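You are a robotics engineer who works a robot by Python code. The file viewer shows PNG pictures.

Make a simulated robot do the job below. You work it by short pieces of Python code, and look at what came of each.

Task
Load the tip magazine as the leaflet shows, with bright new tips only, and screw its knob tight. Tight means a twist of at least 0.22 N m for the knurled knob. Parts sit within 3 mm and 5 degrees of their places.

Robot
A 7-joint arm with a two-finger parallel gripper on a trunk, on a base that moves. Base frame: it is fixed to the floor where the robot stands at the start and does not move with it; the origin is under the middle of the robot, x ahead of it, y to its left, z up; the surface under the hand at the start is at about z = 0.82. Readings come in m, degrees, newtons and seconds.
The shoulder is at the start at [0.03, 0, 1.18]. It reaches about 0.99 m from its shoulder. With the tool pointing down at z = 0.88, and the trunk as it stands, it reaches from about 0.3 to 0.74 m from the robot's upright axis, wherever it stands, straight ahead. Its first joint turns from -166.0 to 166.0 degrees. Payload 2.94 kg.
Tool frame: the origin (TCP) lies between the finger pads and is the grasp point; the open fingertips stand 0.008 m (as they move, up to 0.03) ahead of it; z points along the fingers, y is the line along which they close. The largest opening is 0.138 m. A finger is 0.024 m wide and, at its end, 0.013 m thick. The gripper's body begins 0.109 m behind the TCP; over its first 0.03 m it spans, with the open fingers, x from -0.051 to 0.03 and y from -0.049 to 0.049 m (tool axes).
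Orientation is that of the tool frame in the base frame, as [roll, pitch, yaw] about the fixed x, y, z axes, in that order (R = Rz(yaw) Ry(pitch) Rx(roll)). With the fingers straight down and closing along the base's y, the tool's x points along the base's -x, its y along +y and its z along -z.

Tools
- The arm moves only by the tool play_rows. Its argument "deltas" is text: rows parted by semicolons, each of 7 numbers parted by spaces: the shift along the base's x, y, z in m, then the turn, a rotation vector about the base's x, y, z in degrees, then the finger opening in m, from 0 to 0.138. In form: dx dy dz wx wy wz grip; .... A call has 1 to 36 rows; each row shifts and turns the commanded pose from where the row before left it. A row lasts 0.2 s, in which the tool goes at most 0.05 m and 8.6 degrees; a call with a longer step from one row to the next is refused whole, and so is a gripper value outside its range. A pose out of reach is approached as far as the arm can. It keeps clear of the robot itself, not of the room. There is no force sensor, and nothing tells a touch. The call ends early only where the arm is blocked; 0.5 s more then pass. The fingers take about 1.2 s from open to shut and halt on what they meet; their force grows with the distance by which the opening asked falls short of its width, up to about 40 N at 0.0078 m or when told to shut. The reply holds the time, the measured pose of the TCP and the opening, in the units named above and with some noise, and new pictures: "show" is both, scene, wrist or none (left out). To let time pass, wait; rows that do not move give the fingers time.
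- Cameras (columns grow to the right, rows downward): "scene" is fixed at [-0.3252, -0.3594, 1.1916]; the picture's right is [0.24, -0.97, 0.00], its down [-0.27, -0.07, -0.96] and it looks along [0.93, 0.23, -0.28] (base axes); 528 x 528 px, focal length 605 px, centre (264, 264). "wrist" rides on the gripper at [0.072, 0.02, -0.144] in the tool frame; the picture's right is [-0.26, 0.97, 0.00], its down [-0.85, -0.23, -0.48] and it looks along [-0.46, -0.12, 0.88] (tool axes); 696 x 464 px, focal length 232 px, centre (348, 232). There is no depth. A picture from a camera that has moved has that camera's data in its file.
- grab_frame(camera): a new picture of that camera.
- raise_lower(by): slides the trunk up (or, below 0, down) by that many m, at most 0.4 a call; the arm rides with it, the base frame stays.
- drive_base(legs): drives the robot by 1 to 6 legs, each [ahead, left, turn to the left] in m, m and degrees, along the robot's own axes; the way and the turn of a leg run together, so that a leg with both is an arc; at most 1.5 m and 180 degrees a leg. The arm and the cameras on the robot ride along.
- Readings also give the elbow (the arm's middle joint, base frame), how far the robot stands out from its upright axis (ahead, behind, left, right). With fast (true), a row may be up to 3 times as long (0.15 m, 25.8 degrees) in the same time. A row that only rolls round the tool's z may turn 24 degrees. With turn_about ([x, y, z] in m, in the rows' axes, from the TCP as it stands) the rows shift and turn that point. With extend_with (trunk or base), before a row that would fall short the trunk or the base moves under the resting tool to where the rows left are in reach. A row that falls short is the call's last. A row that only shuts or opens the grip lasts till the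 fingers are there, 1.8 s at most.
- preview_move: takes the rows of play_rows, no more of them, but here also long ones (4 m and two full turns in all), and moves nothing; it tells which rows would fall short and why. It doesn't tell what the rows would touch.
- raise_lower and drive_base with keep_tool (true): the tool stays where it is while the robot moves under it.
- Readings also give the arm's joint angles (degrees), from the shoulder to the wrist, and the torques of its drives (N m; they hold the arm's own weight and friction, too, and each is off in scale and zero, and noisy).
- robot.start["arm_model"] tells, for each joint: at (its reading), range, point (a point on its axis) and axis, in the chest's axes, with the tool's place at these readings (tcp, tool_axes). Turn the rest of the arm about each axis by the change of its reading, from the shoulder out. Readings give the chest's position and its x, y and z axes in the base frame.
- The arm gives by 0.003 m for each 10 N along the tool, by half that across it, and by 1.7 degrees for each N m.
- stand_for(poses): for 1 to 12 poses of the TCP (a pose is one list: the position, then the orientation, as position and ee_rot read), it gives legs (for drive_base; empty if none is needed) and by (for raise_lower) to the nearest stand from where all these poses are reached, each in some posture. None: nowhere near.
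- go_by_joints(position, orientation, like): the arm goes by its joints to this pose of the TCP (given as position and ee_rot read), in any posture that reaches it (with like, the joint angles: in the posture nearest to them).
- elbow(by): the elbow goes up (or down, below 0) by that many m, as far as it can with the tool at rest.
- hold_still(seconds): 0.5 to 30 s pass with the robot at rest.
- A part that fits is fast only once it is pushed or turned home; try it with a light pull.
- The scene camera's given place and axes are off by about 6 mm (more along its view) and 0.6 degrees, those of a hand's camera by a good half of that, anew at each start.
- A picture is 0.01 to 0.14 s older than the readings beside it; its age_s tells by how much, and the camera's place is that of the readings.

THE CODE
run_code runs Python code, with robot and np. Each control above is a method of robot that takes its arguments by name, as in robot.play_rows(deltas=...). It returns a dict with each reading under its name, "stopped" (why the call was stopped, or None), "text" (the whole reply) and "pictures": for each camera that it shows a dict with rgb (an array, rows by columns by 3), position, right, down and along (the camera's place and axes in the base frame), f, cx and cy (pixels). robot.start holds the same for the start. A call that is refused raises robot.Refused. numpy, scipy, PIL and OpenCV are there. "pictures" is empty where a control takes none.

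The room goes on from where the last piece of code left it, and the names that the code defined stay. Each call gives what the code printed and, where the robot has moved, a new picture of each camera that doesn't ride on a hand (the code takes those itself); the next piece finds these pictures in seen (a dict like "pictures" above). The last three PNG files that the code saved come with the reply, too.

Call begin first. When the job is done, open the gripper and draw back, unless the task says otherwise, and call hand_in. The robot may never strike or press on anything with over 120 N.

Request:
begin()

```text
The code runs in /workdir/runs/start0.
time_s: 0.0
position: [0.2467, -0.2535, 1.2069]
ee_rot: [-180.0, 0.1, 180.0]
gripper_width: 0.138
joint angles: [-24.3, -18.5, -60.2, 113.4, -16.4, 76.6, -30.7]
joint torques: [0.29, 0.9, 2.17, -8.59, -0.21, 0.13, -0.11]
elbow: [-0.0472, -0.0666, 1.5298]
trunk travel left (down, up): [-0.4, 0.054]
robot x, y, heading: [-0.0005, 0.0002, 0.2]
stands out: [0.298, 0.283, 0.283, 0.347]
chest position: [-0.0009, 0.0001, 1.18]
chest axes: [[1.0, 0.0, 0.0], [0.0, 1.0, 0.0], [0.0, 0.0, 1.0]]
at 0 s; pictures: scene
```

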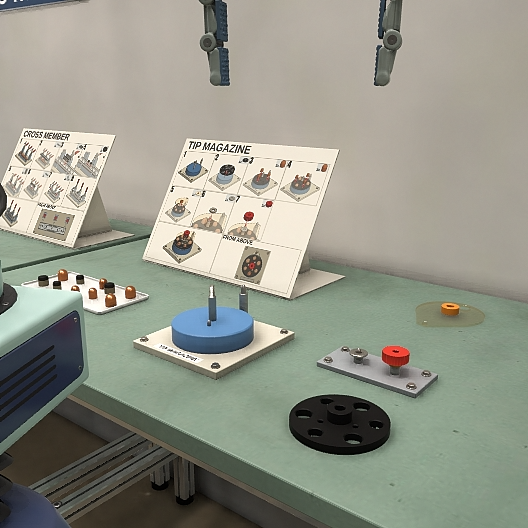

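```python
print({k:v for k,v in robot.start.items() if k not in('pictures',)})
from PIL import Image
r=robot.grab_frame(camera='wrist')
p=r['pictures']['wrist']
print({k:v for k,v in p.items() if k!='rgb'})
Image.fromarray(p['rgb']).save('w.png')
s=robot.start['pictures']['scene']
print({k:v for k,v in s.items() if k!='rgb'})
Image.fromarray(s['rgb']).crop((130,120,360,310)).resize((1150,950),Image.LANCZOS).save('s.png')
```

```text
{'stopped': None, 'text': 'time_s: 0.0\nposition: [0.2467, -0.2535, 1.2069]\nee_rot: [-180.0, 0.1, 180.0]\ngripper_width: 0.138\njoint angles: [-24.3, -18.5, -60.2, 113.4, -16.4, 76.6, -30.7]\njoint torques: [0.29, 0.9, 2.17, -8.59, -0.21, 0.13, -0.11]\nelbow: [-0.0472, -0.0666, 1.5298]\ntrunk travel left (down, up): [-0.4, 0.054]\nrobot x, y, heading: [-0.0005, 0.0002, 0.2]\nstands out: [0.298, 0.283, 0.283, 0.347]\nchest position: [-0.0009, 0.0001, 1.18]\nchest axes: [[1.0, 0.0, 0.0], [0.0, 1.0, 0.0], [0.0, 0.0, 1.0]]', 'time_s': 0.0, 'position': [0.2467, -0.2535, 1.2069], 'ee_rot': [-180.0, 0.1, 180.0], 'gripper_width': 0.138, 'joint angles': [-24.3, -18.5, -60.2, 113.4, -16.4, 76.6, -30.7], 'joint torques': [0.29, 0.9, 2.17, -8.59, -0.21, 0.13, -0.11], 'elbow': [-0.0472, -0.0666, 1.5298], 'trunk travel left (down, up)': [-0.4, 0.054], 'robot x, y, heading': [-0.0005, 0.0002, 0.2], 'stands out': [0.298, 0.283, 0.283, 0.347], 'chest position': [-0.0009, 0.0001, 1.18], 'chest axes': [[1.0, 0.0, 0.0], [0.0, 1.0, 0.0], [0.0, 0.0, 1.0]], 'arm_model': {'at': [-24.26, -18.49, -60.24, 113.37, -16.44, 76.61, -30.75], 'range': [[-164.0, 164.0], [-84.0, 118.0], [-147.0, 147.0], [2.0, 147.0], [-164.0, 164.0], [-115.0, 115.0], [-172.0, 172.0]], 'point': [[0.03, 0.0, -0.14], [0.03, 0.0, 0.0], [-0.0012, -0.0141, 0.1024], [-0.0472, -0.0674, 0.3468], [0.048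, -0.1353, 0.3528], [0.247, -0.2536, 0.2976], [0.247, -0.2536, 0.2276]], 'axis': [[0.0, 0.0, -1.0], [-0.4108, 0.9117, 0.0], [-0.2892, -0.1303, 0.9484], [0.5466, 0.7908, 0.2753], [0.8361, -0.4973, -0.2317], [0.5112, 0.8595, 0.0], [-0.0001, 0.0001, -1.0]], 'slides': [False, False, False, False, False, False, False], 'tcp': [0.247, -0.2536, 0.0256], 'tool_axes': [[-1.0, -0.0001, 0.0001], [-0.0001, 1.0, 0.0001], [-0.0001, 0.0001, -1.0]]}}
{'position': array([ 0.1753, -0.2332,  1.3512]), 'right': array([2.617e-01, 9.652e-01, 4.000e-04]), 'down': array([ 0.8491, -0.2304,  0.4753]), 'along': array([ 0.4589, -0.1241, -0.8798]), 'f': 232.1, 'cx': 348.0, 'cy': 232.0, 'age_s': 0.024}
{'position': array([-0.3252, -0.3594,  1.1916]), 'right': array([ 0.2424, -0.9702,  0.    ]), 'down': array([-0.2735, -0.0683, -0.9594]), 'along': array([ 0.9308,  0.2325, -0.2819]), 'f': 605.3, 'cx': 264.0, 'cy': 264.0, 'age_s': 0.016}
at 0 s; pictures: w.png, s.png
```

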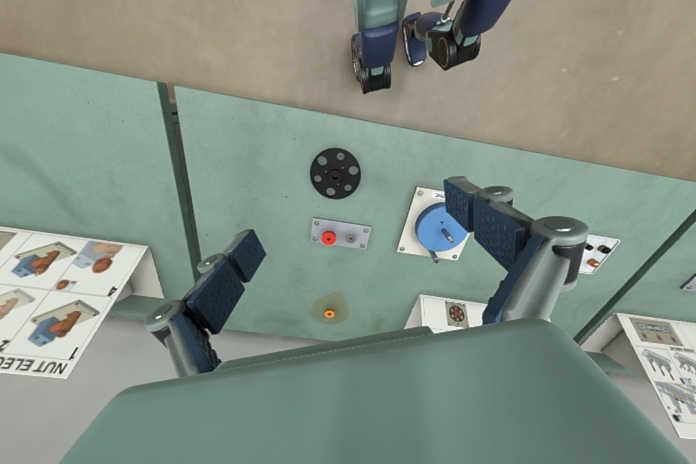

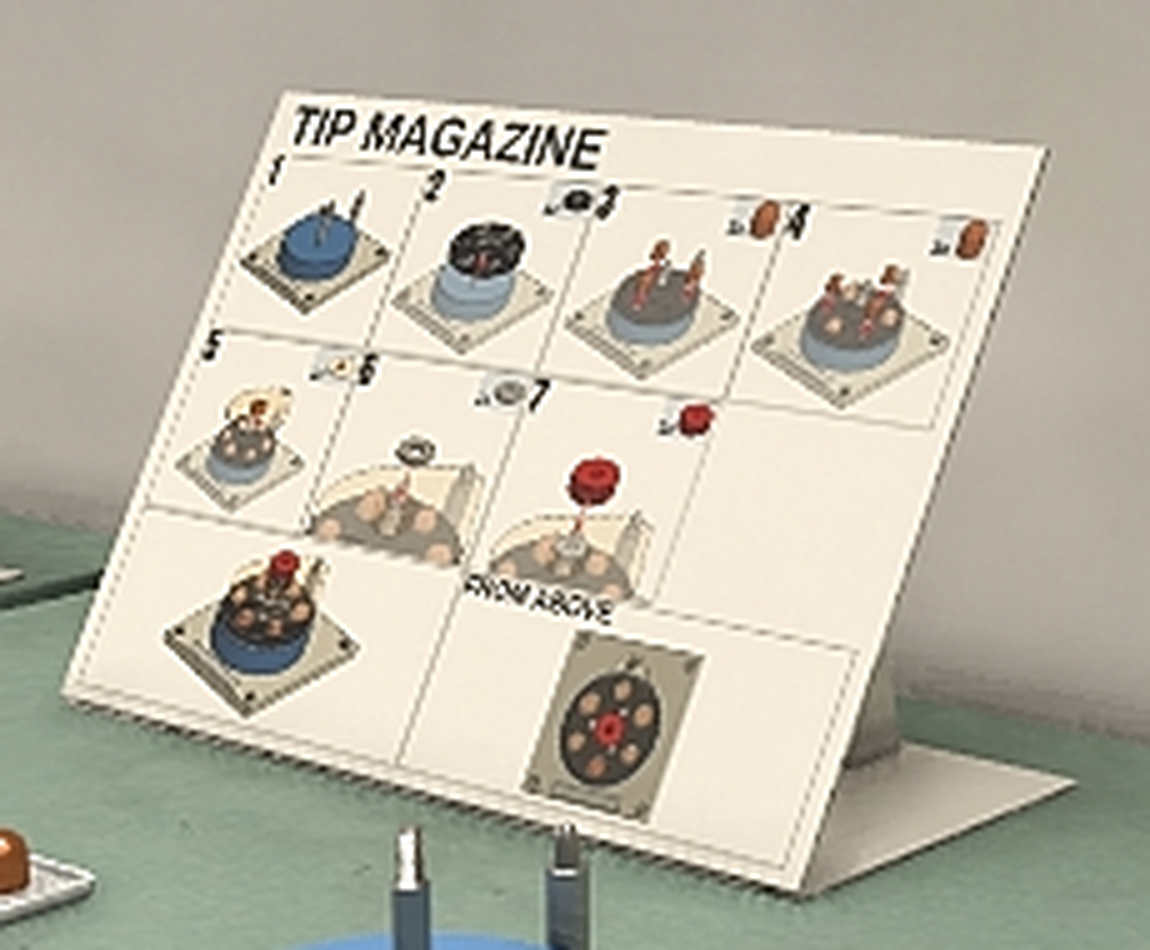

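```python
import cv2, time
from scipy.spatial.transform import Rotation as Rot
np.set_printoptions(precision=4,suppress=True)
def ray(p,u,v):
    d=np.array(p['along'])+np.array(p['right'])*(u-p['cx'])/p['f']+np.array(p['down'])*(v-p['cy'])/p['f']
    return d
def bp(p,u,v,z):
    d=ray(p,u,v); o=np.array(p['position']); return o+d*(z-o[2])/d[2]
def proj(p,X):
    d=np.array(X)-np.array(p['position']); zz=d@np.array(p['along'])
    return np.stack([p['cx']+p['f']*(d@np.array(p['right']))/zz, p['cy']+p['f']*(d@np.array(p['down']))/zz],-1)
def tri(obs):
    A=np.zeros((3,3));b=np.zeros(3)
    for p,u,v in obs:
        d=ray(p,u,v);d/=np.linalg.norm(d);M=np.eye(3)-np.outer(d,d);A+=M;b+=M@np.array(p['position'])
    X=np.linalg.solve(A,b)
    return X,[np.round(proj(p,X)-[u,v],1) for p,u,v in obs]
w0=p; s0=s
for n,a,b in [('disc',(335,174),(339,410)),('knob',(328,238),(395,352)),('washer',(351,238),(359,353)),('cover',(329,313),(450,307)),('spindle',(452,240),(212,287)),('post',(437,262),(244,287)),('platecorner',(396,253),(294,334))]:
    print(n,tri([(w0,*a),(s0,*b)]))
for n,b in [('tray',(80,293)),('leafL',(143,259)),('leafR',(290,298)),('edge',(90,400)),('edge',(280,520))]:
    print(n,bp(s0,*b,0.82))
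for b in [(175,87),(690,181)]: print(bp(w0,*b,0.82))
```

```text
disc (array([ 0.2947, -0.2942,  0.8364]), [array([ 0.5, -0.2]), array([ 1.1, -0.1])])
knob (array([ 0.4379, -0.3524,  0.8521]), [array([ 1.2, -0.7]), array([ 2.6, -0.6])])
washer (array([ 0.4642, -0.3016,  0.8327]), [array([ 0.6, -0.3]), array([ 1.4, -0.3])])
cover (array([ 0.7139, -0.4376,  0.8248]), [array([ 1.2, -0.8]), array([ 2.5, -1. ])])
spindle (array([ 0.4893, -0.0766,  0.9033]), [array([ 0.3, -0.1]), array([0.5, 0.1])])
post (array([ 0.557 , -0.108 ,  0.8839]), [array([ 0.7, -0.3]), array([1.1, 0. ])])
platecorner (array([ 0.5527, -0.1938,  0.814 ]), [array([ 1.4, -0.7]), array([ 2.8, -0.2])])
tray [0.6314 0.2347 0.82  ]
leafL [0.8746 0.2198 0.82  ]
leafR [ 0.6994 -0.1525  0.82  ]
edge [0.2721 0.0111 0.82  ]
edge [ 0.1187 -0.2632  0.82  ]
[ 0.055  -0.5489  0.82  ]
[0.5306 0.4952 0.82  ]
at 0 s; pictures: none, as the robot has not moved
```

```python
R0=np.diag([-1.,1,-1])
def Rz(a): return Rot.from_euler('z',a,degrees=True).as_matrix()
def Ry(a): return Rot.from_euler('y',a,degrees=True).as_matrix()
def Rx(a): return Rot.from_euler('x',a,degrees=True).as_matrix()
def ori(yaw,tilt=0,roll=0): return Rz(yaw)@Ry(-tilt)@Rx(roll)@R0   # tilt>0: fingers lean forward
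def eul(R): return Rot.from_matrix(R).as_euler('xyz',degrees=True)
def RR(r): return Rot.from_euler('xyz',r['ee_rot'],degrees=True).as_matrix()
S={'p':np.array(robot.start['position']),'R':ori(0),'g':0.138,'last':robot.start}
def rows_to(p0,Ra,p1,Rb,g,step=0.04,astep=7):
    dp=np.array(p1)-p0; rv=Rot.from_matrix(Rb@Ra.T).as_rotvec(degrees=True)
    n=int(max(1,np.ceil(np.linalg.norm(dp)/step-1e-9),np.ceil(np.linalg.norm(rv)/astep-1e-9)))
    return [list(dp/n)+list(rv/n)+[g] for i in range(n)]
def txt(rows): return '; '.join(' '.join('%.6f'%x for x in r) for r in rows)
def rep(r):
    print('t',r['time_s'],'pos',r['position'],'rot',r['ee_rot'],'g',r['gripper_width'],'stop',r['stopped'])
def play(rows,quiet=False,**kw):
    for i in range(0,len(rows),36):
        ch=rows[i:i+36]
        r=robot.play_rows(deltas=txt(ch),**kw)
        S['last']=r
        for q in ch:
            S['p']=S['p']+np.array(q[:3]); S['R']=Rot.from_rotvec(q[3:6],degrees=True).as_matrix()@S['R']; S['g']=q[6]
        if r['stopped']:
            print('STOPPED',r['text']); S['p']=np.array(r['position']); S['R']=RR(r); break
    if not quiet: rep(r)
    return r
def move(p=None,R=None,g=None,step=0.04,astep=7,**kw):
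    p=S['p'] if p is None else np.array(p,float); R=S['R'] if R is None else R; g=S['g'] if g is None else g
    return play(rows_to(S['p'],S['R'],p,R,g,step,astep),**kw)
def prev(p,R):
    r=robot.preview_move(deltas=txt(rows_to(S['p'],S['R'],p,R,S['g'],0.05,8.5)[:36])); print(r['text'])
PICS={}
def wpic(name=None,save=None,crop=None,sc=2,cam='wrist'):
    r=robot.grab_frame(camera=cam); p=r['pictures'][cam]
    if name: PICS[name]=p
    if save: show(p,save,crop,sc)
    return p
def show(p,save,crop=None,sc=2,gamma=1):
    a=p['rgb']
    if gamma!=1: a=(255*(a/255.)**gamma).astype(np.uint8)
    im=Image.fromarray(a)
    if crop: im=im.crop(crop)
    im=im.resize((int(im.width*sc),int(im.height*sc)),Image.BICUBIC); im.save(save)
r=move([0.5,-0.03,1.12],ori(-24.5,15))
print(r['text'])
wpic('a','a.png')
```

```text
t 2.3 pos [0.5003, -0.0284, 1.1155] rot [-179.6, 14.7, 155.5] g 0.138 stop None
time_s: 2.3
position: [0.5003, -0.0284, 1.1155]
ee_rot: [-179.6, 14.7, 155.5]
gripper_width: 0.138
joint angles: [-34.1, 11.1, -37.7, 112.1, 1.2, 45.5, 21.6]
joint torques: [0.48, -11.49, -0.58, -8.42, -0.21, -0.48, -0.14]
elbow: [0.1217, 0.0381, 1.5286]
joints allow a turn about the tool's z of: [200.0, -200.0]
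trunk travel left (down, up): [-0.4, 0.054]
robot x, y, heading: [-0.0005, 0.0002, 0.2]
stands out: [0.546, 0.283, 0.283, 0.283]
chest position: [-0.0009, -0.0001, 1.18]
chest axes: [[1.0, 0.0, 0.0001], [0.0, 1.0, 0.0002], [-0.0001, -0.0002, 1.0]]
at 2 s; pictures: scene, a.png
```

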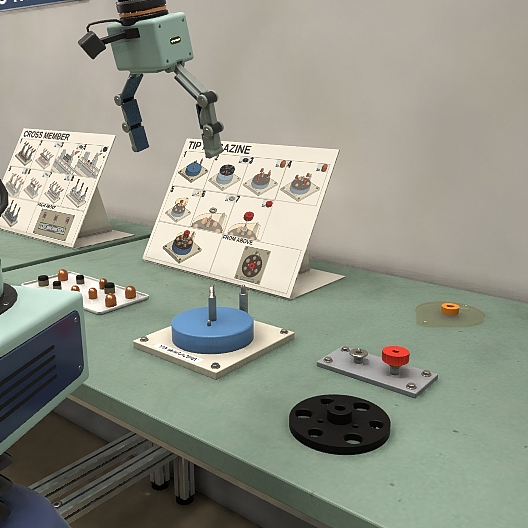

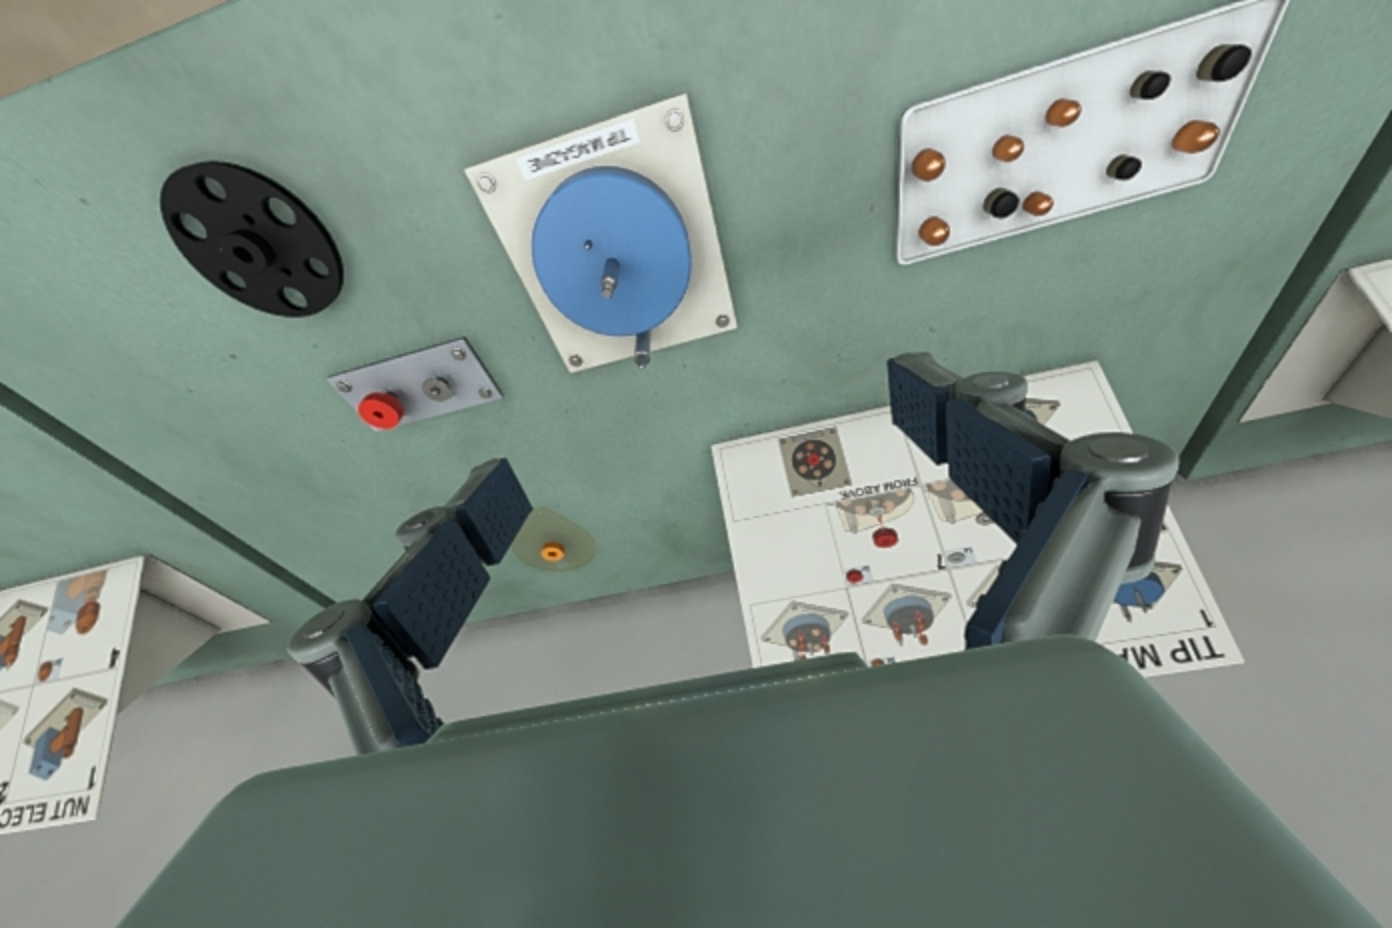

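```python
a=PICS['a']
for n,u,b in [('BL',(549,180.5),(143,259)),('BR',(355.5,222.5),(290,298)),('TL',(621.5,331),(187,138)),('cover',(276.5,276),(450,307)),('knob',(189.5,207),(395,352)),('disc',(122,127),(339,404)),('spindle',(303,147),(212,287)),('post',(321,182),(244,287))]:
    print(n,tri([(a,*u),(s0,*b)]))
for n,u,b in [('cover',(276.5,276),(329,313)),('knob',(189.5,207),(328,238)),('disc',(122,127),(335,176)),('spindle',(303,147),(452,240)),('pc',(285,186),(396,253))]:
    print(n,tri([(a,*u),(w0,*b)]))
r=robot.hold_still(seconds=1);rep(r)
```

```text
BL (array([0.9136, 0.2344, 0.809 ]), [array([ 1.4, -1.5]), array([ 1.6, -0.3])])
BR (array([ 0.7109, -0.1539,  0.8193]), [array([ 0.6, -1.9]), array([ 2. , -1.6])])
TL (array([1.0339, 0.1616, 1.0798]), [array([ 0.3, -3.7]), array([ 1.8, -2.1])])
cover (array([ 0.7096, -0.4358,  0.8283]), [array([ 0.4, -1.7]), array([ 1.7, -2.1])])
knob (array([ 0.4382, -0.352 ,  0.8543]), [array([ 0.7, -2.2]), array([ 2.4, -2.3])])
disc (array([ 0.3005, -0.294 ,  0.8422]), [array([ 0.3, -1.5]), array([ 1.8, -1.2])])
spindle (array([ 0.4857, -0.0817,  0.9073]), [array([ 1. , -3.4]), array([ 3. , -1.5])])
post (array([ 0.5517, -0.111 ,  0.888 ]), [array([ 0.7, -2.2]), array([ 2.1, -1.3])])
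cover (array([ 0.712 , -0.4406,  0.8296]), [array([-0.1, -0.2]), array([-0. ,  0.2])])
knob (array([ 0.4387, -0.3559,  0.8551]), [array([-0.2, -0.7]), array([-0.1,  0.5])])
disc (array([ 0.2995, -0.2971,  0.8406]), [array([-0.6, -1.1]), array([-0.2,  0.7])])
spindle (array([ 0.4843, -0.0821,  0.9144]), [array([-0.4, -1.9]), array([-0.4,  1.1])])
pc (array([ 0.5382, -0.1985,  0.8334]), [array([0.2, 1. ]), array([ 0.2, -0.7])])
t 3.3 pos [0.4983, -0.029, 1.1147] rot [-179.8, 14.8, 155.6] g 0.138 stop None
at 3 s; pictures: scene
```

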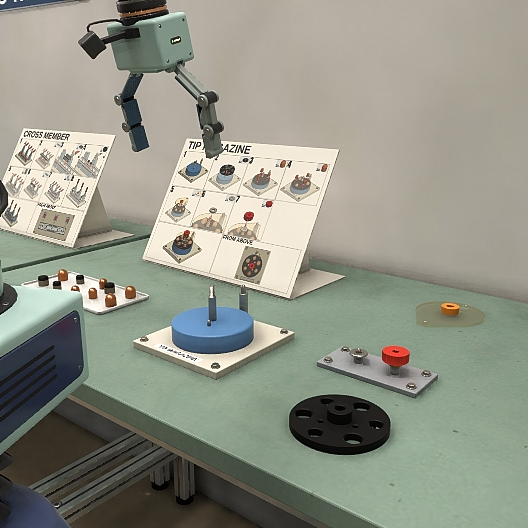

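```python
BR=np.array([0.711,-0.155,0.822]); eL=np.array([np.sin(np.radians(26.5)),np.cos(np.radians(26.5)),0]); eF=np.array([eL[1],-eL[0],0])
eU=eF*np.sin(np.radians(28))+np.array([0,0,np.cos(np.radians(28))]); eN=np.cross(eU,eL); eN=eN*np.sign(eN[2])
def leaf(l,s,d): return BR+eL*l+eU*s+eN*d
P=leaf(0.21,0.25,0.09);print(P,eN)
prev(P,ori(-26.5,55))
```

```text
[0.8386 0.016  1.085 ] [-0.7902  0.394   0.4695]
every row is in reach
at 3 s; pictures: scene
```

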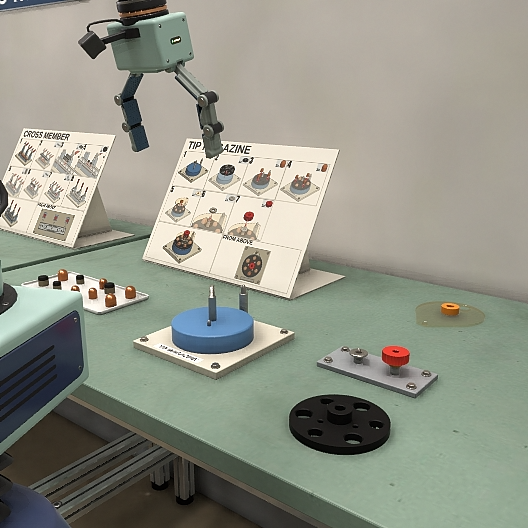

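```python
r=move(P,ori(-26.5,55))
robot.hold_still(seconds=0.5)
def rect(p,O,ex,ey,xr,yr,res):
    # image: columns along ex, rows along ey
    xs=np.arange(xr[0],xr[1],res); ys=np.arange(yr[0],yr[1],res)
    X=np.array(O)[None,None]+xs[None,:,None]*np.array(ex)+ys[:,None,None]*np.array(ey)
    uv=proj(p,X).astype(np.float32)
    return cv2.remap(p['rgb'],uv[...,0]-0.5,uv[...,1]-0.5,cv2.INTER_CUBIC)
p=wpic('L1','a.png')
Image.fromarray(rect(p,BR,-eL,-eU,(-0.46,0.02),(-0.32,0.02),0.00035)).save('b.png')
```

```text
t 5.6 pos [0.8417, 0.0194, 1.0839] rot [-179.9, 54.5, 153.4] g 0.138 stop None
at 6 s; pictures: scene, a.png, b.png
```

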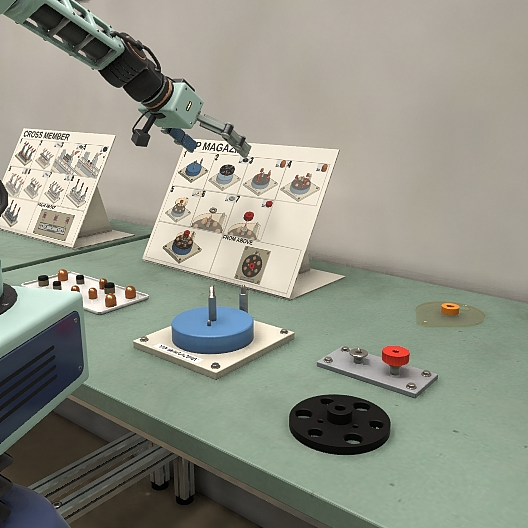

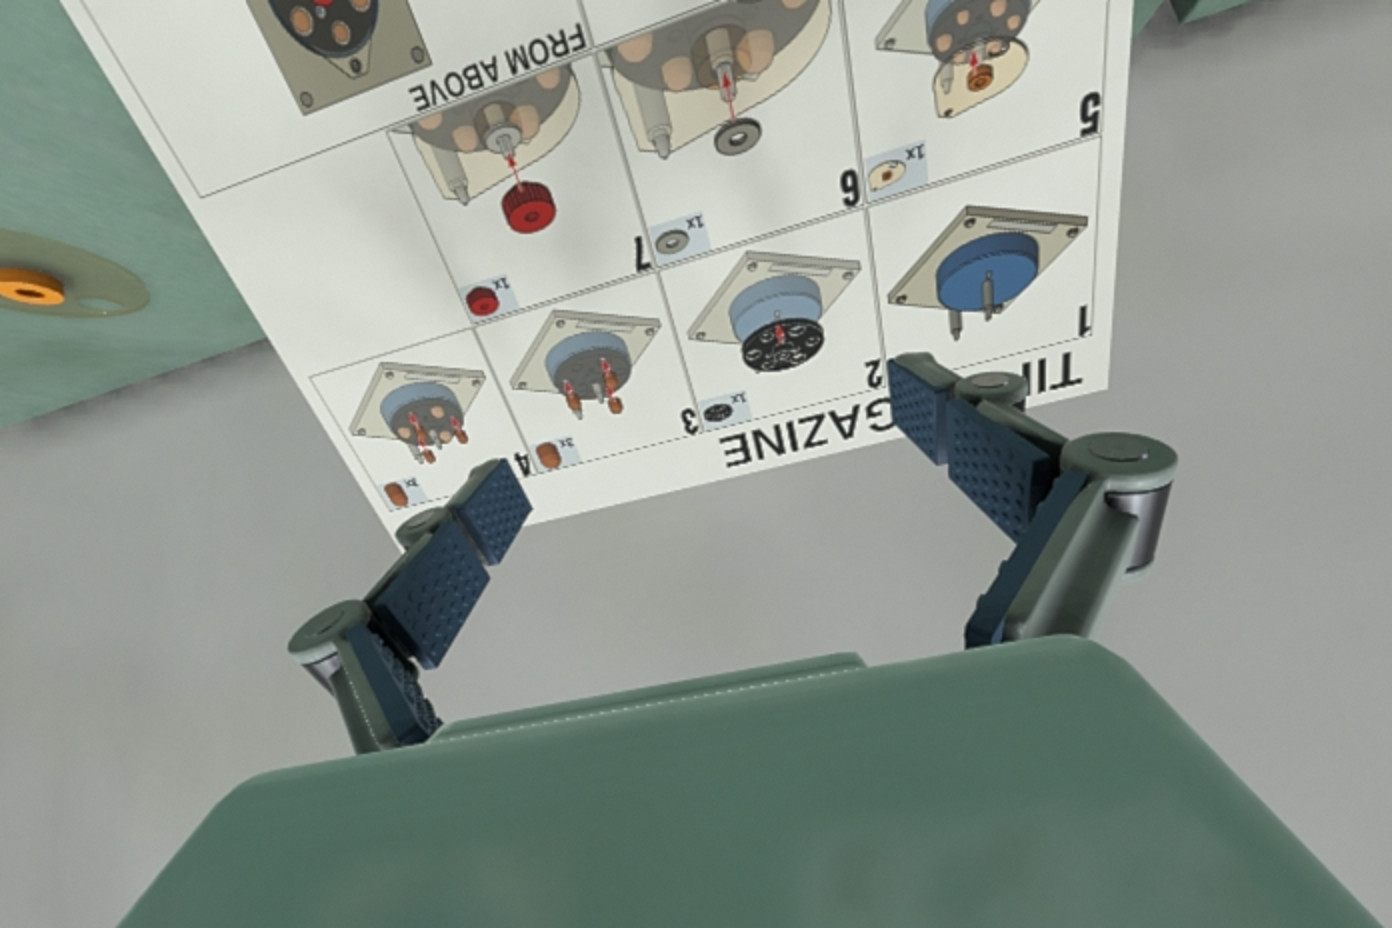

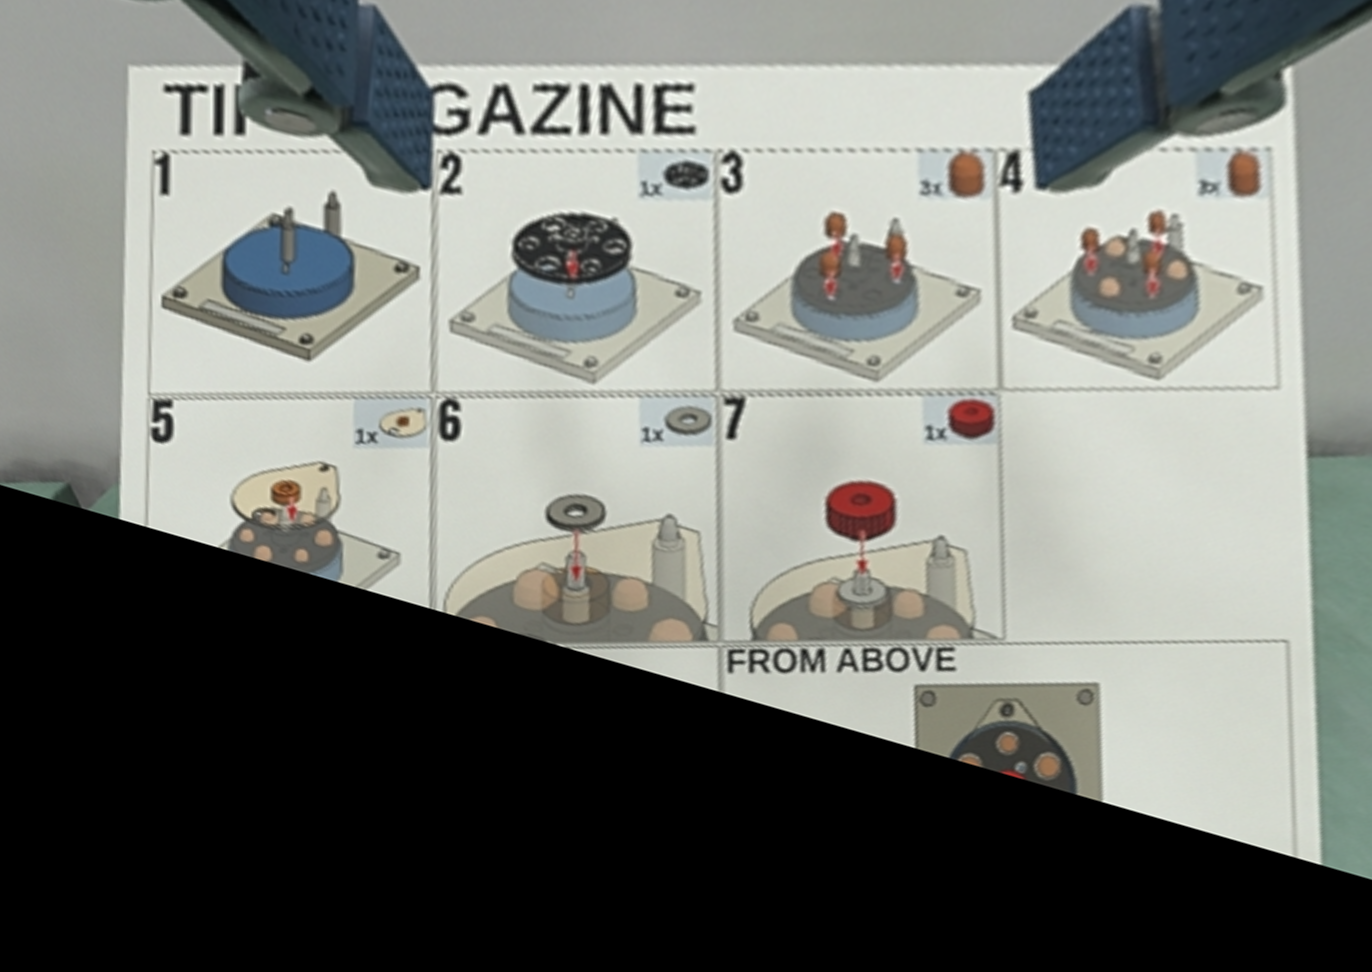

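```python
def avgpic(n=4,name=None,cam='wrist'):
    ps=[robot.grab_frame(camera=cam)['pictures'][cam] for i in range(n)]
    q=dict(ps[0]); q['rgb']=np.mean([x['rgb'] for x in ps],0).round().astype(np.uint8)
    for k in ('position','right','down','along'): q[k]=np.mean([x[k] for x in ps],0)
    q['posstd']=np.std([x['position'] for x in ps],0)
    if name: PICS[name]=q
    return q
move(leaf(0.09,0.30,0.05),ori(-26.5,60)); robot.hold_still(seconds=0.5)
p=avgpic(4,'L2');print(p['posstd'])
Image.fromarray(rect(p,BR,-eL,-eU,(-0.22,0.0),(-0.29,-0.16),0.00017)).save('a.png')
move(leaf(0.27,0.29,0.05),ori(-26.5,60)); robot.hold_still(seconds=0.5)
p=avgpic(4,'L3')
Image.fromarray(rect(p,BR,-eL,-eU,(-0.42,-0.2),(-0.29,-0.16),0.00017)).save('b.png')
move(leaf(0.09,0.13,0.055),ori(-26.5,55)); robot.hold_still(seconds=0.5)
p=avgpic(4,'L4')
Image.fromarray(rect(p,BR,-eL,-eU,(-0.22,-0.02),(-0.16,0.0),0.00017)).save('c.png')
```

```text
t 7.5 pos [0.8376, -0.1167, 1.106] rot [179.9, 60.1, 153.4] g 0.138 stop None
[0. 0. 0.]
t 9.4 pos [0.9123, 0.0432, 1.0955] rot [-179.8, 59.9, 153.4] g 0.138 stop None
t 11.7 pos [0.7636, -0.0793, 0.9614] rot [180.0, 55.0, 153.5] g 0.138 stop None
at 12 s; pictures: scene, a.png, b.png, c.png
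```

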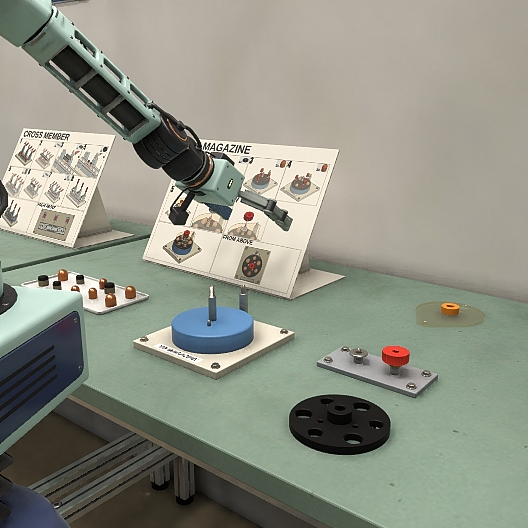

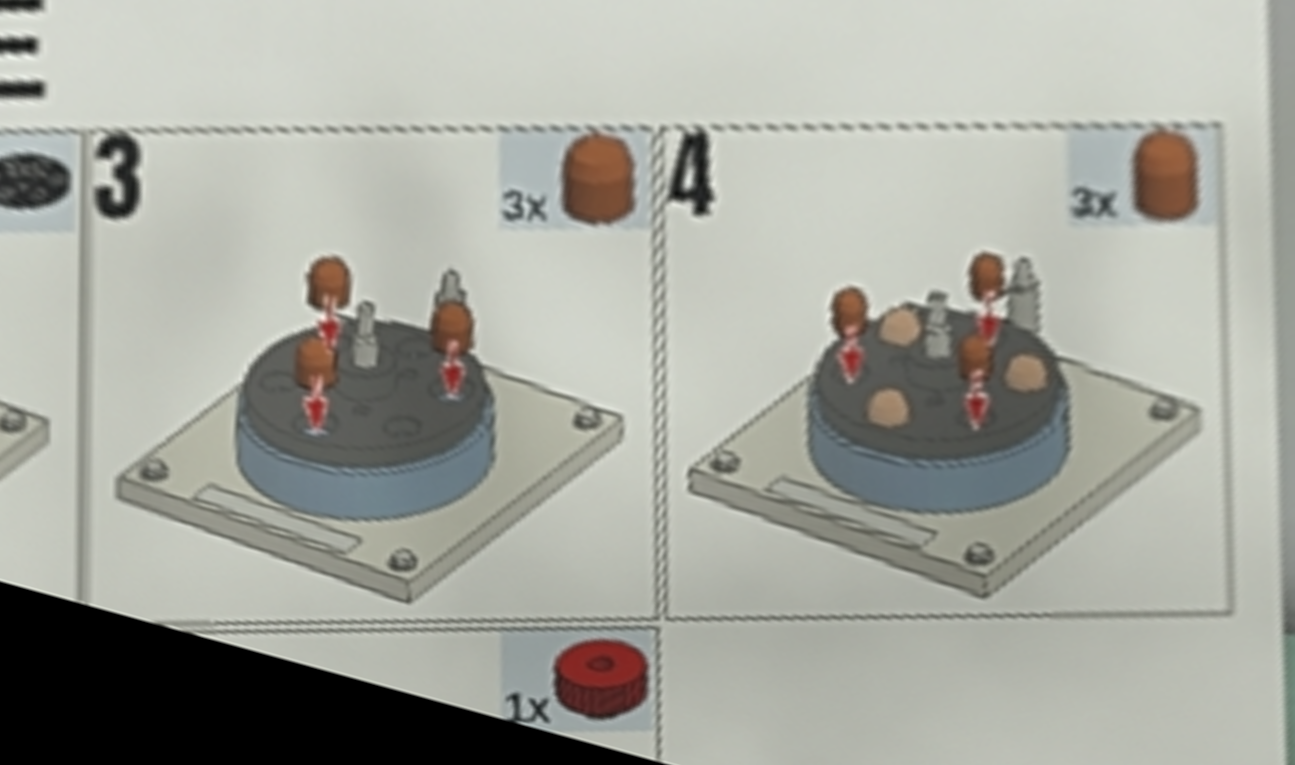

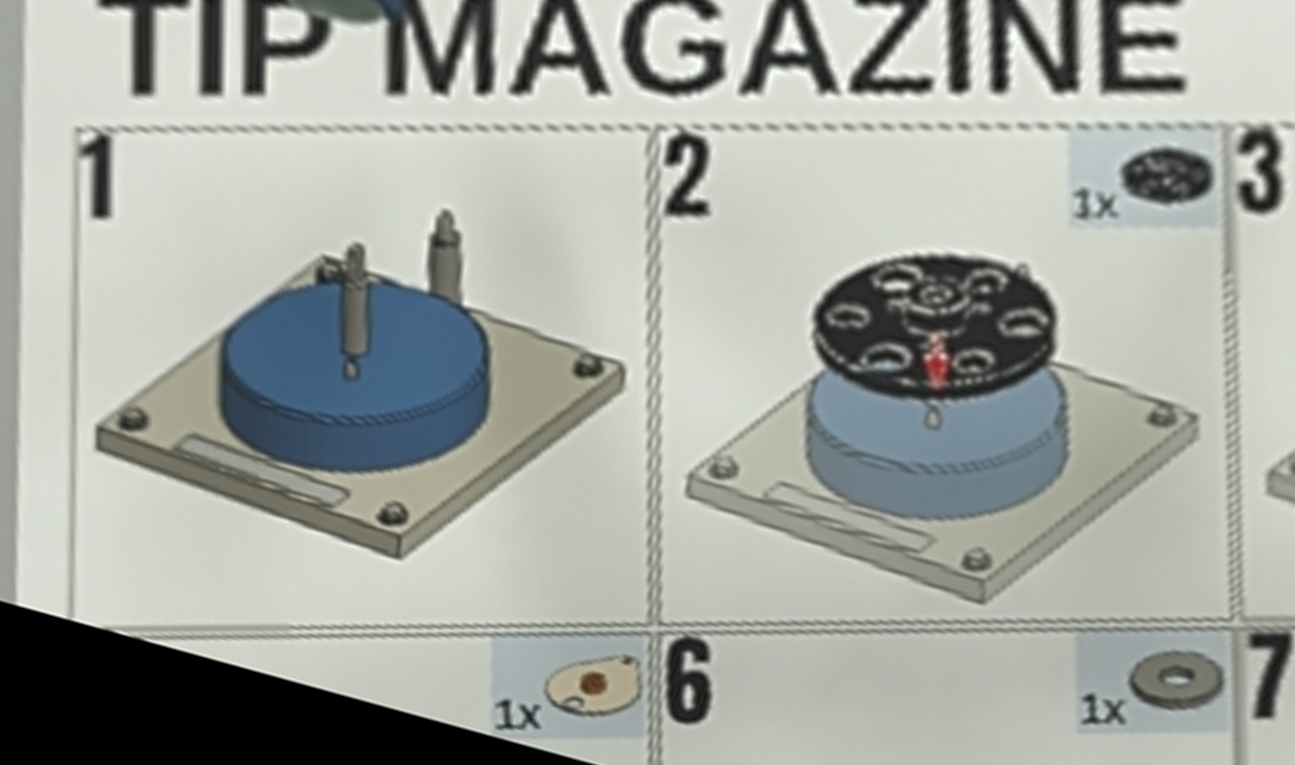

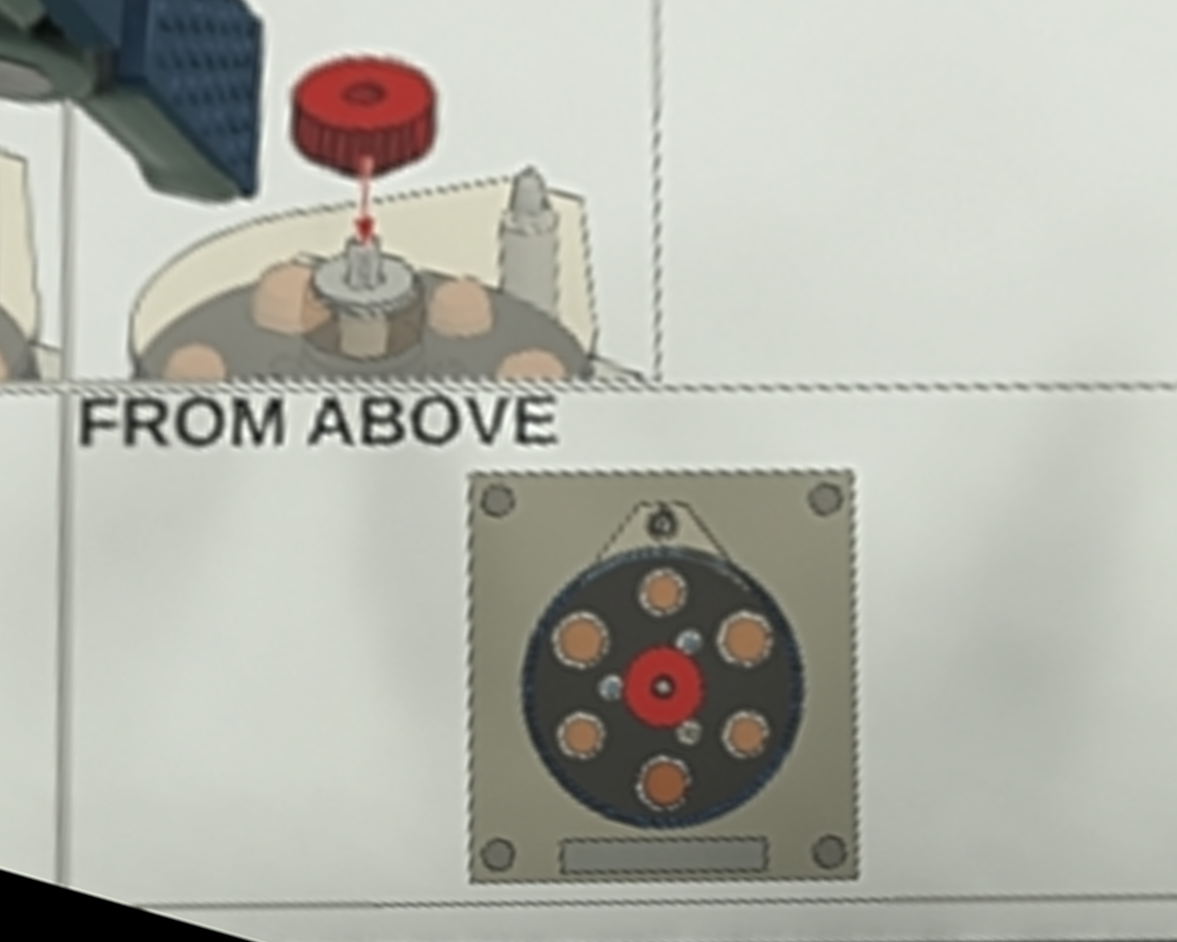

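```python
move(leaf(0.30,0.20,0.055),ori(-26.5,58)); robot.hold_still(seconds=0.5)
p=avgpic(4,'L5')
Image.fromarray(rect(p,BR,-eL,-eU,(-0.42,-0.2),(-0.2,-0.07),0.00017)).save('a.png')
move(leaf(0.30,0.11,0.06),ori(-26.5,50)); robot.hold_still(seconds=0.5)
p=avgpic(4,'L6')
Image.fromarray(rect(p,BR,-eL,-eU,(-0.42,-0.2),(-0.13,0.0),0.00017)).save('b.png')
move(leaf(0.25,0.22,0.15),ori(-26.5,45))
```

```text
t 13.8 pos [0.8803, 0.09, 1.0211] rot [-180.0, 57.6, 153.5] g 0.138 stop None
t 15.4 pos [0.8374, 0.1153, 0.9447] rot [179.9, 50.1, 153.6] g 0.138 stop None
t 17.1 pos [0.7948, 0.0863, 1.0869] rot [179.7, 45.1, 153.5] g 0.138 stop None
at 17 s; pictures: scene, a.png, b.png
```

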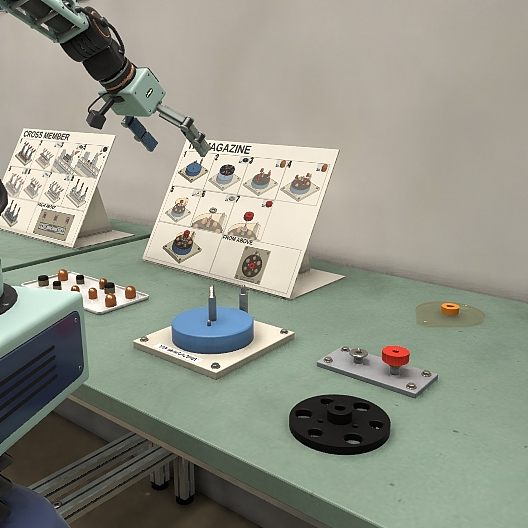

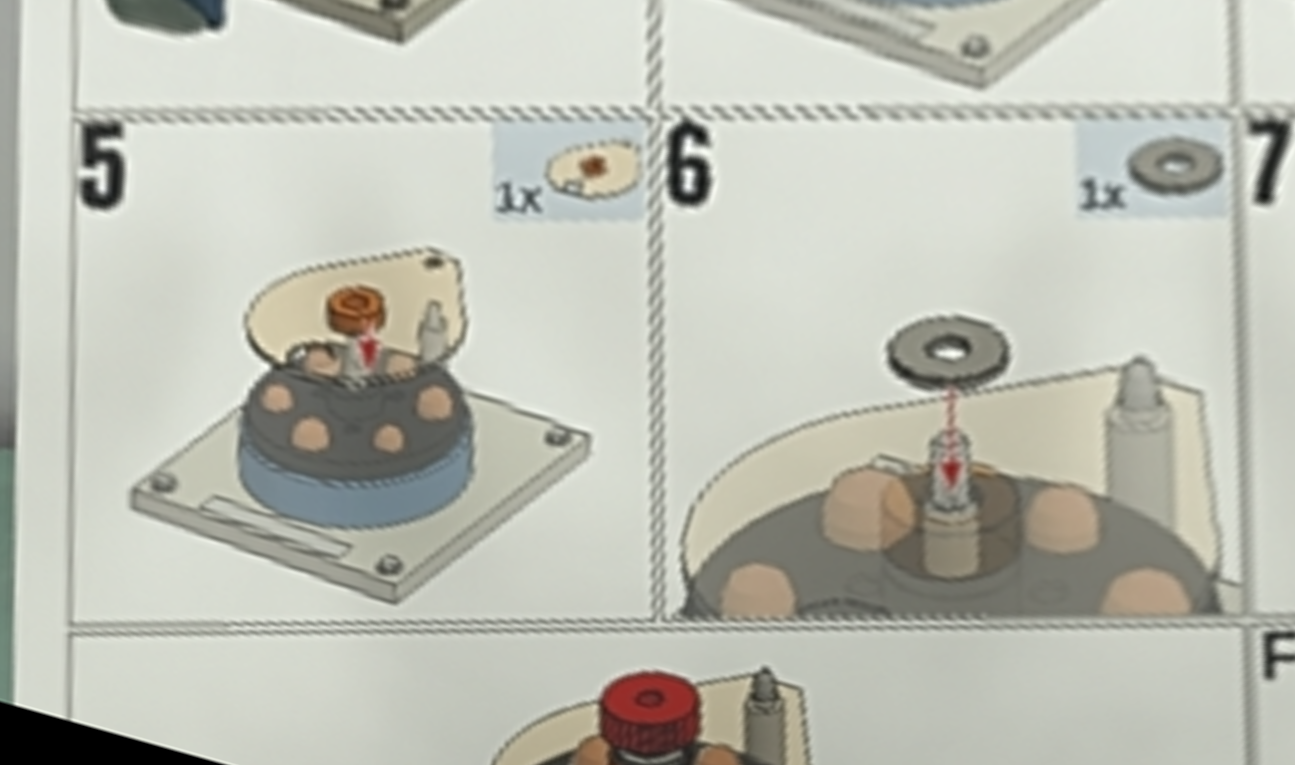

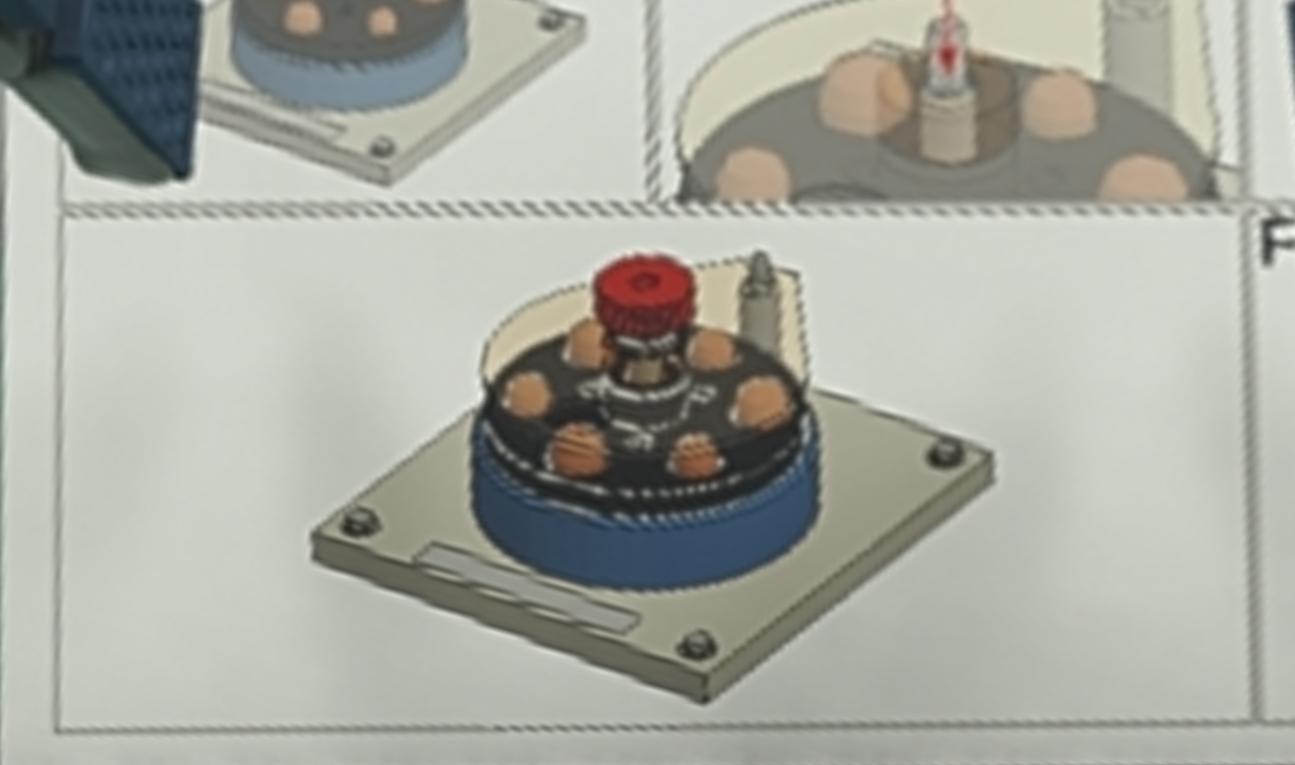

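```python
print(S['p'])
def meas(n=5):
    rs=[robot.hold_still(seconds=0.5) for i in range(n)]
    P=np.array([r['position'] for r in rs]); Rm=Rot.from_euler('xyz',[r['ee_rot'] for r in rs],degrees=True)
    return P,Rm,rs
Pm,Rm,rs=meas(6); print(Pm); print([r['ee_rot'] for r in rs]); print([r['joint angles'] for r in rs]); print([r['joint torques'] for r in rs])
for i in range(3):
    r=robot.grab_frame(camera='wrist'); print(r['text'], r['pictures']['wrist']['position'], r['pictures']['wrist']['rgb'][100,100:103].ravel())
move([0.50,-0.085,1.0],ori(-26.5,0))
Pm,Rm,rs=meas(4); print(Pm); print([r['ee_rot'] for r in rs])
p=wpic('m0','a.png')
```

```text
[0.7965 0.0817 1.0867]
[[0.795  0.0864 1.0866]
 [0.7951 0.0864 1.0866]
 [0.7951 0.0864 1.0866]
 [0.7951 0.0864 1.0866]
 [0.7951 0.0864 1.0866]
 [0.7951 0.0864 1.0866]]
[[179.8, 45.1, 153.5], [179.8, 45.1, 153.5], [179.8, 45.1, 153.5], [179.8, 45.1, 153.5], [179.8, 45.1, 153.5], [179.8, 45.1, 153.5]]
[[-40.5, 55.3, -46.9, 68.9, 10.5, 31.4, 40.3], [-40.5, 55.3, -46.9, 68.9, 10.5, 31.4, 40.3], [-40.5, 55.3, -46.9, 68.9, 10.5, 31.4, 40.3], [-40.5, 55.3, -46.9, 68.9, 10.5, 31.4, 40.3], [-40.5, 55.3, -46.9, 68.9, 10.5, 31.4, 40.3], [-40.5, 55.3, -46.9, 68.9, 10.5, 31.4, 40.3]]
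[[0.14, -23.48, -4.6, -7.98, -0.59, -1.11, -0.08], [0.24, -23.98, -4.53, -7.78, -0.58, -1.11, -0.12], [0.23, -23.93, -4.48, -7.76, -0.57, -1.11, -0.11], [0.31, -23.85, -4.58, -7.9, -0.59, -1.11, -0.1], [0.28, -23.99, -4.48, -7.84, -0.58, -1.09, -0.12], [0.22, -23.94, -4.5, -7.79, -0.58, -1.12, -0.11]]
taken [0.6668 0.1723 1.137 ] [129 156 141 130 158 143 129 157 141]
taken [0.6668 0.1723 1.137 ] [112 136 123 113 136 124 113 137 124]
taken [0.6668 0.1723 1.137 ] [114 138 126 112 136 124 115 139 126]
t 22.4 pos [0.5005, -0.0857, 0.997] rot [179.7, -0.2, 153.6] g 0.138 stop None
[[ 0.501  -0.0856  0.9971]
 [ 0.501  -0.0853  0.997 ]
 [ 0.501  -0.0853  0.997 ]
 [ 0.501  -0.0853  0.997 ]]
[[179.8, -0.2, 153.6], [179.8, -0.2, 153.6], [179.8, -0.2, 153.6], [179.8, -0.2, 153.6]]
at 24 s; pictures: scene, a.png
```

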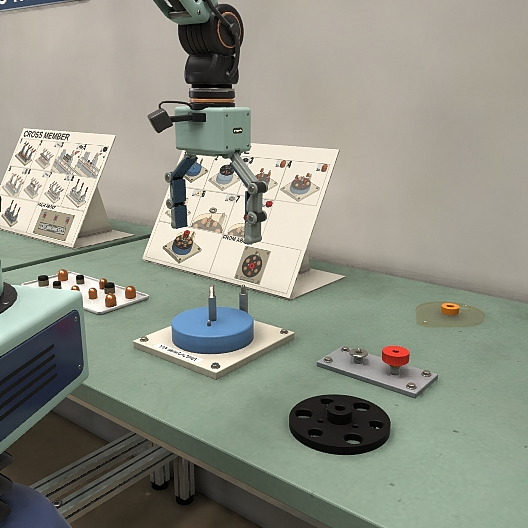

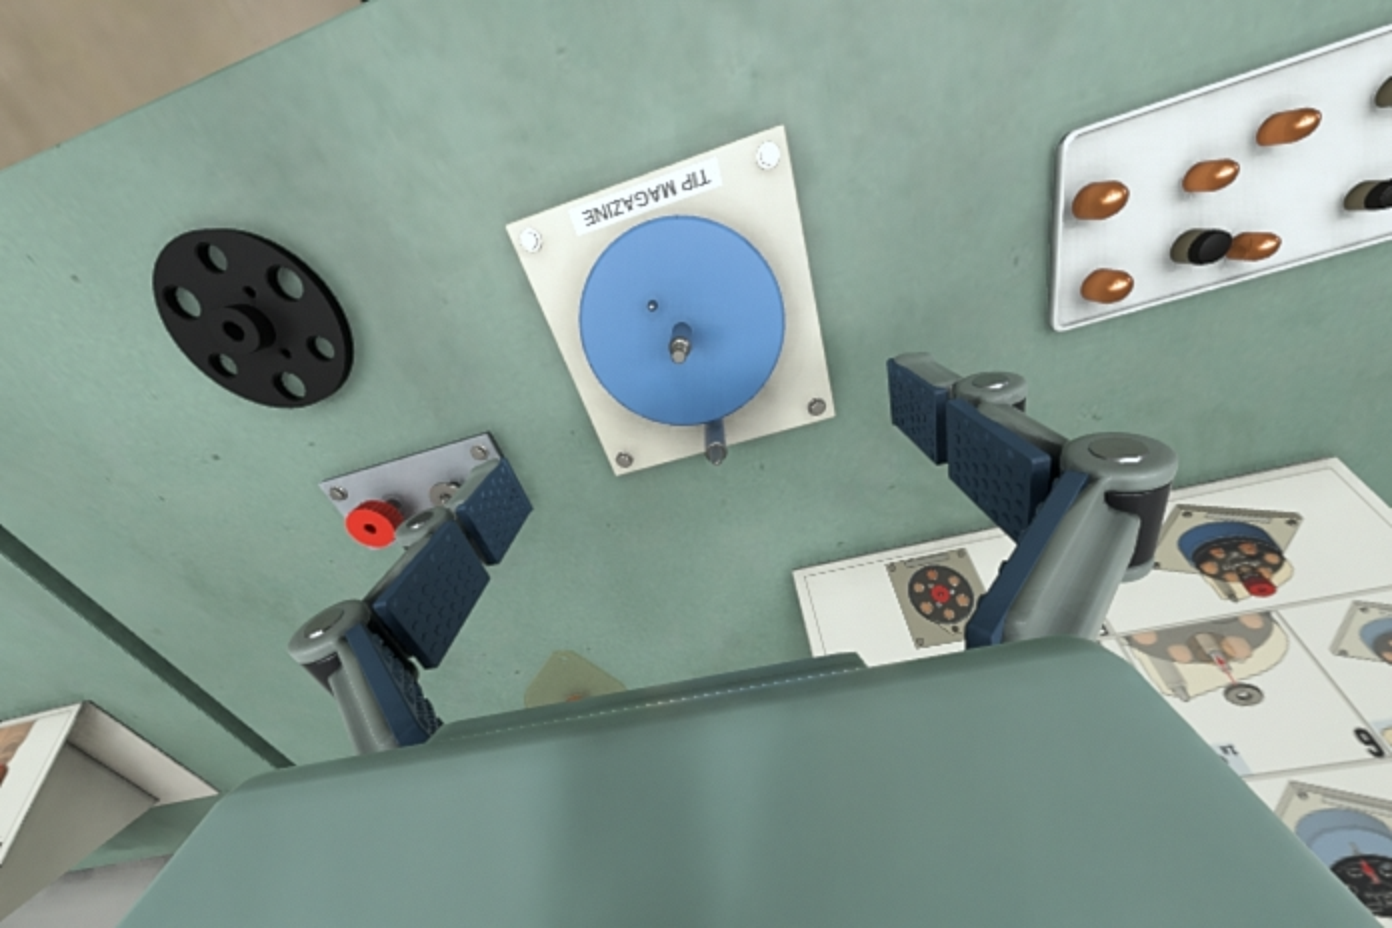

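```python
def pose(p,R): return [float(x) for x in list(p)+list(eul(R))]
ps=[pose([0.712,-0.44,0.835],ori(-26.5)),pose([0.712,-0.44,0.95],ori(-26.5)),pose([0.30,-0.297,0.84],ori(-26.5)),pose([0.485,-0.082,0.9],ori(-26.5)),pose([0.62,0.29,0.84],ori(-26.5))]
print(robot.stand_for(poses=ps)['text'])
print(robot.stand_for(poses=ps[:4])['text'])
for t in (0,10,15,20,25):
    print(t); prev([0.712,-0.44,0.84],ori(-30,t))
move([0.36,-0.25,1.08],ori(-26.5,-20))
p=wpic('rb','a.png')
```

```text
legs: [[0.375, -0.075, 0.0], [0.0, 0.0, 15.0]]
by: -0.4
legs: [[0.3, -0.15, 0.0]]
by: -0.4
0
would fall short: row 7, 8, 9 (row 7: the arm is stretched; short by 0.019 m and 0.0 degrees; no clear posture reaches the last pose from here; it does with the base 0.2 m ahead and 0.0 to the left; with extend_with the robot looks for a place from which the rows are in reach)
10
would fall short: row 8, 9 (row 8: the arm is stretched; short by 0.025 m and 1.0 degrees; no clear posture reaches the last pose from here; it does with the base 0.2 m ahead and 0.0 to the left; it does with the tool turned by [-15.0, -26.0, 0.0] degrees about the base axes; with extend_with the robot looks for a place from which the rows are in reach)
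15
would fall short: row 9 (row 9: the arm is stretched; short by 0.048 m and 2.0 degrees; no clear posture reaches the last pose from here; it does with the base 0.071 m ahead and -0.071 to the left; it does with the tool turned by [-15.0, -26.0, 0.0] degrees about the base axes; with extend_with the robot looks for a place from which the rows are in reach)
20
would fall short: row 9 (row 9: the arm is stretched; short by 0.019 m and 1.0 degrees; no clear posture reaches the last pose from here; it does with the base 0.1 m ahead and 0.0 to the left; it does with the tool turned by [-15.0, -26.0, 0.0] degrees about the base axes; with extend_with the robot looks for a place from which the rows are in reach)
25
every row is in reach
t 26.1 pos [0.3568, -0.2495, 1.0782] rot [179.6, -19.8, 153.8] g 0.138 stop None
at 26 s; pictures: scene, a.png
```

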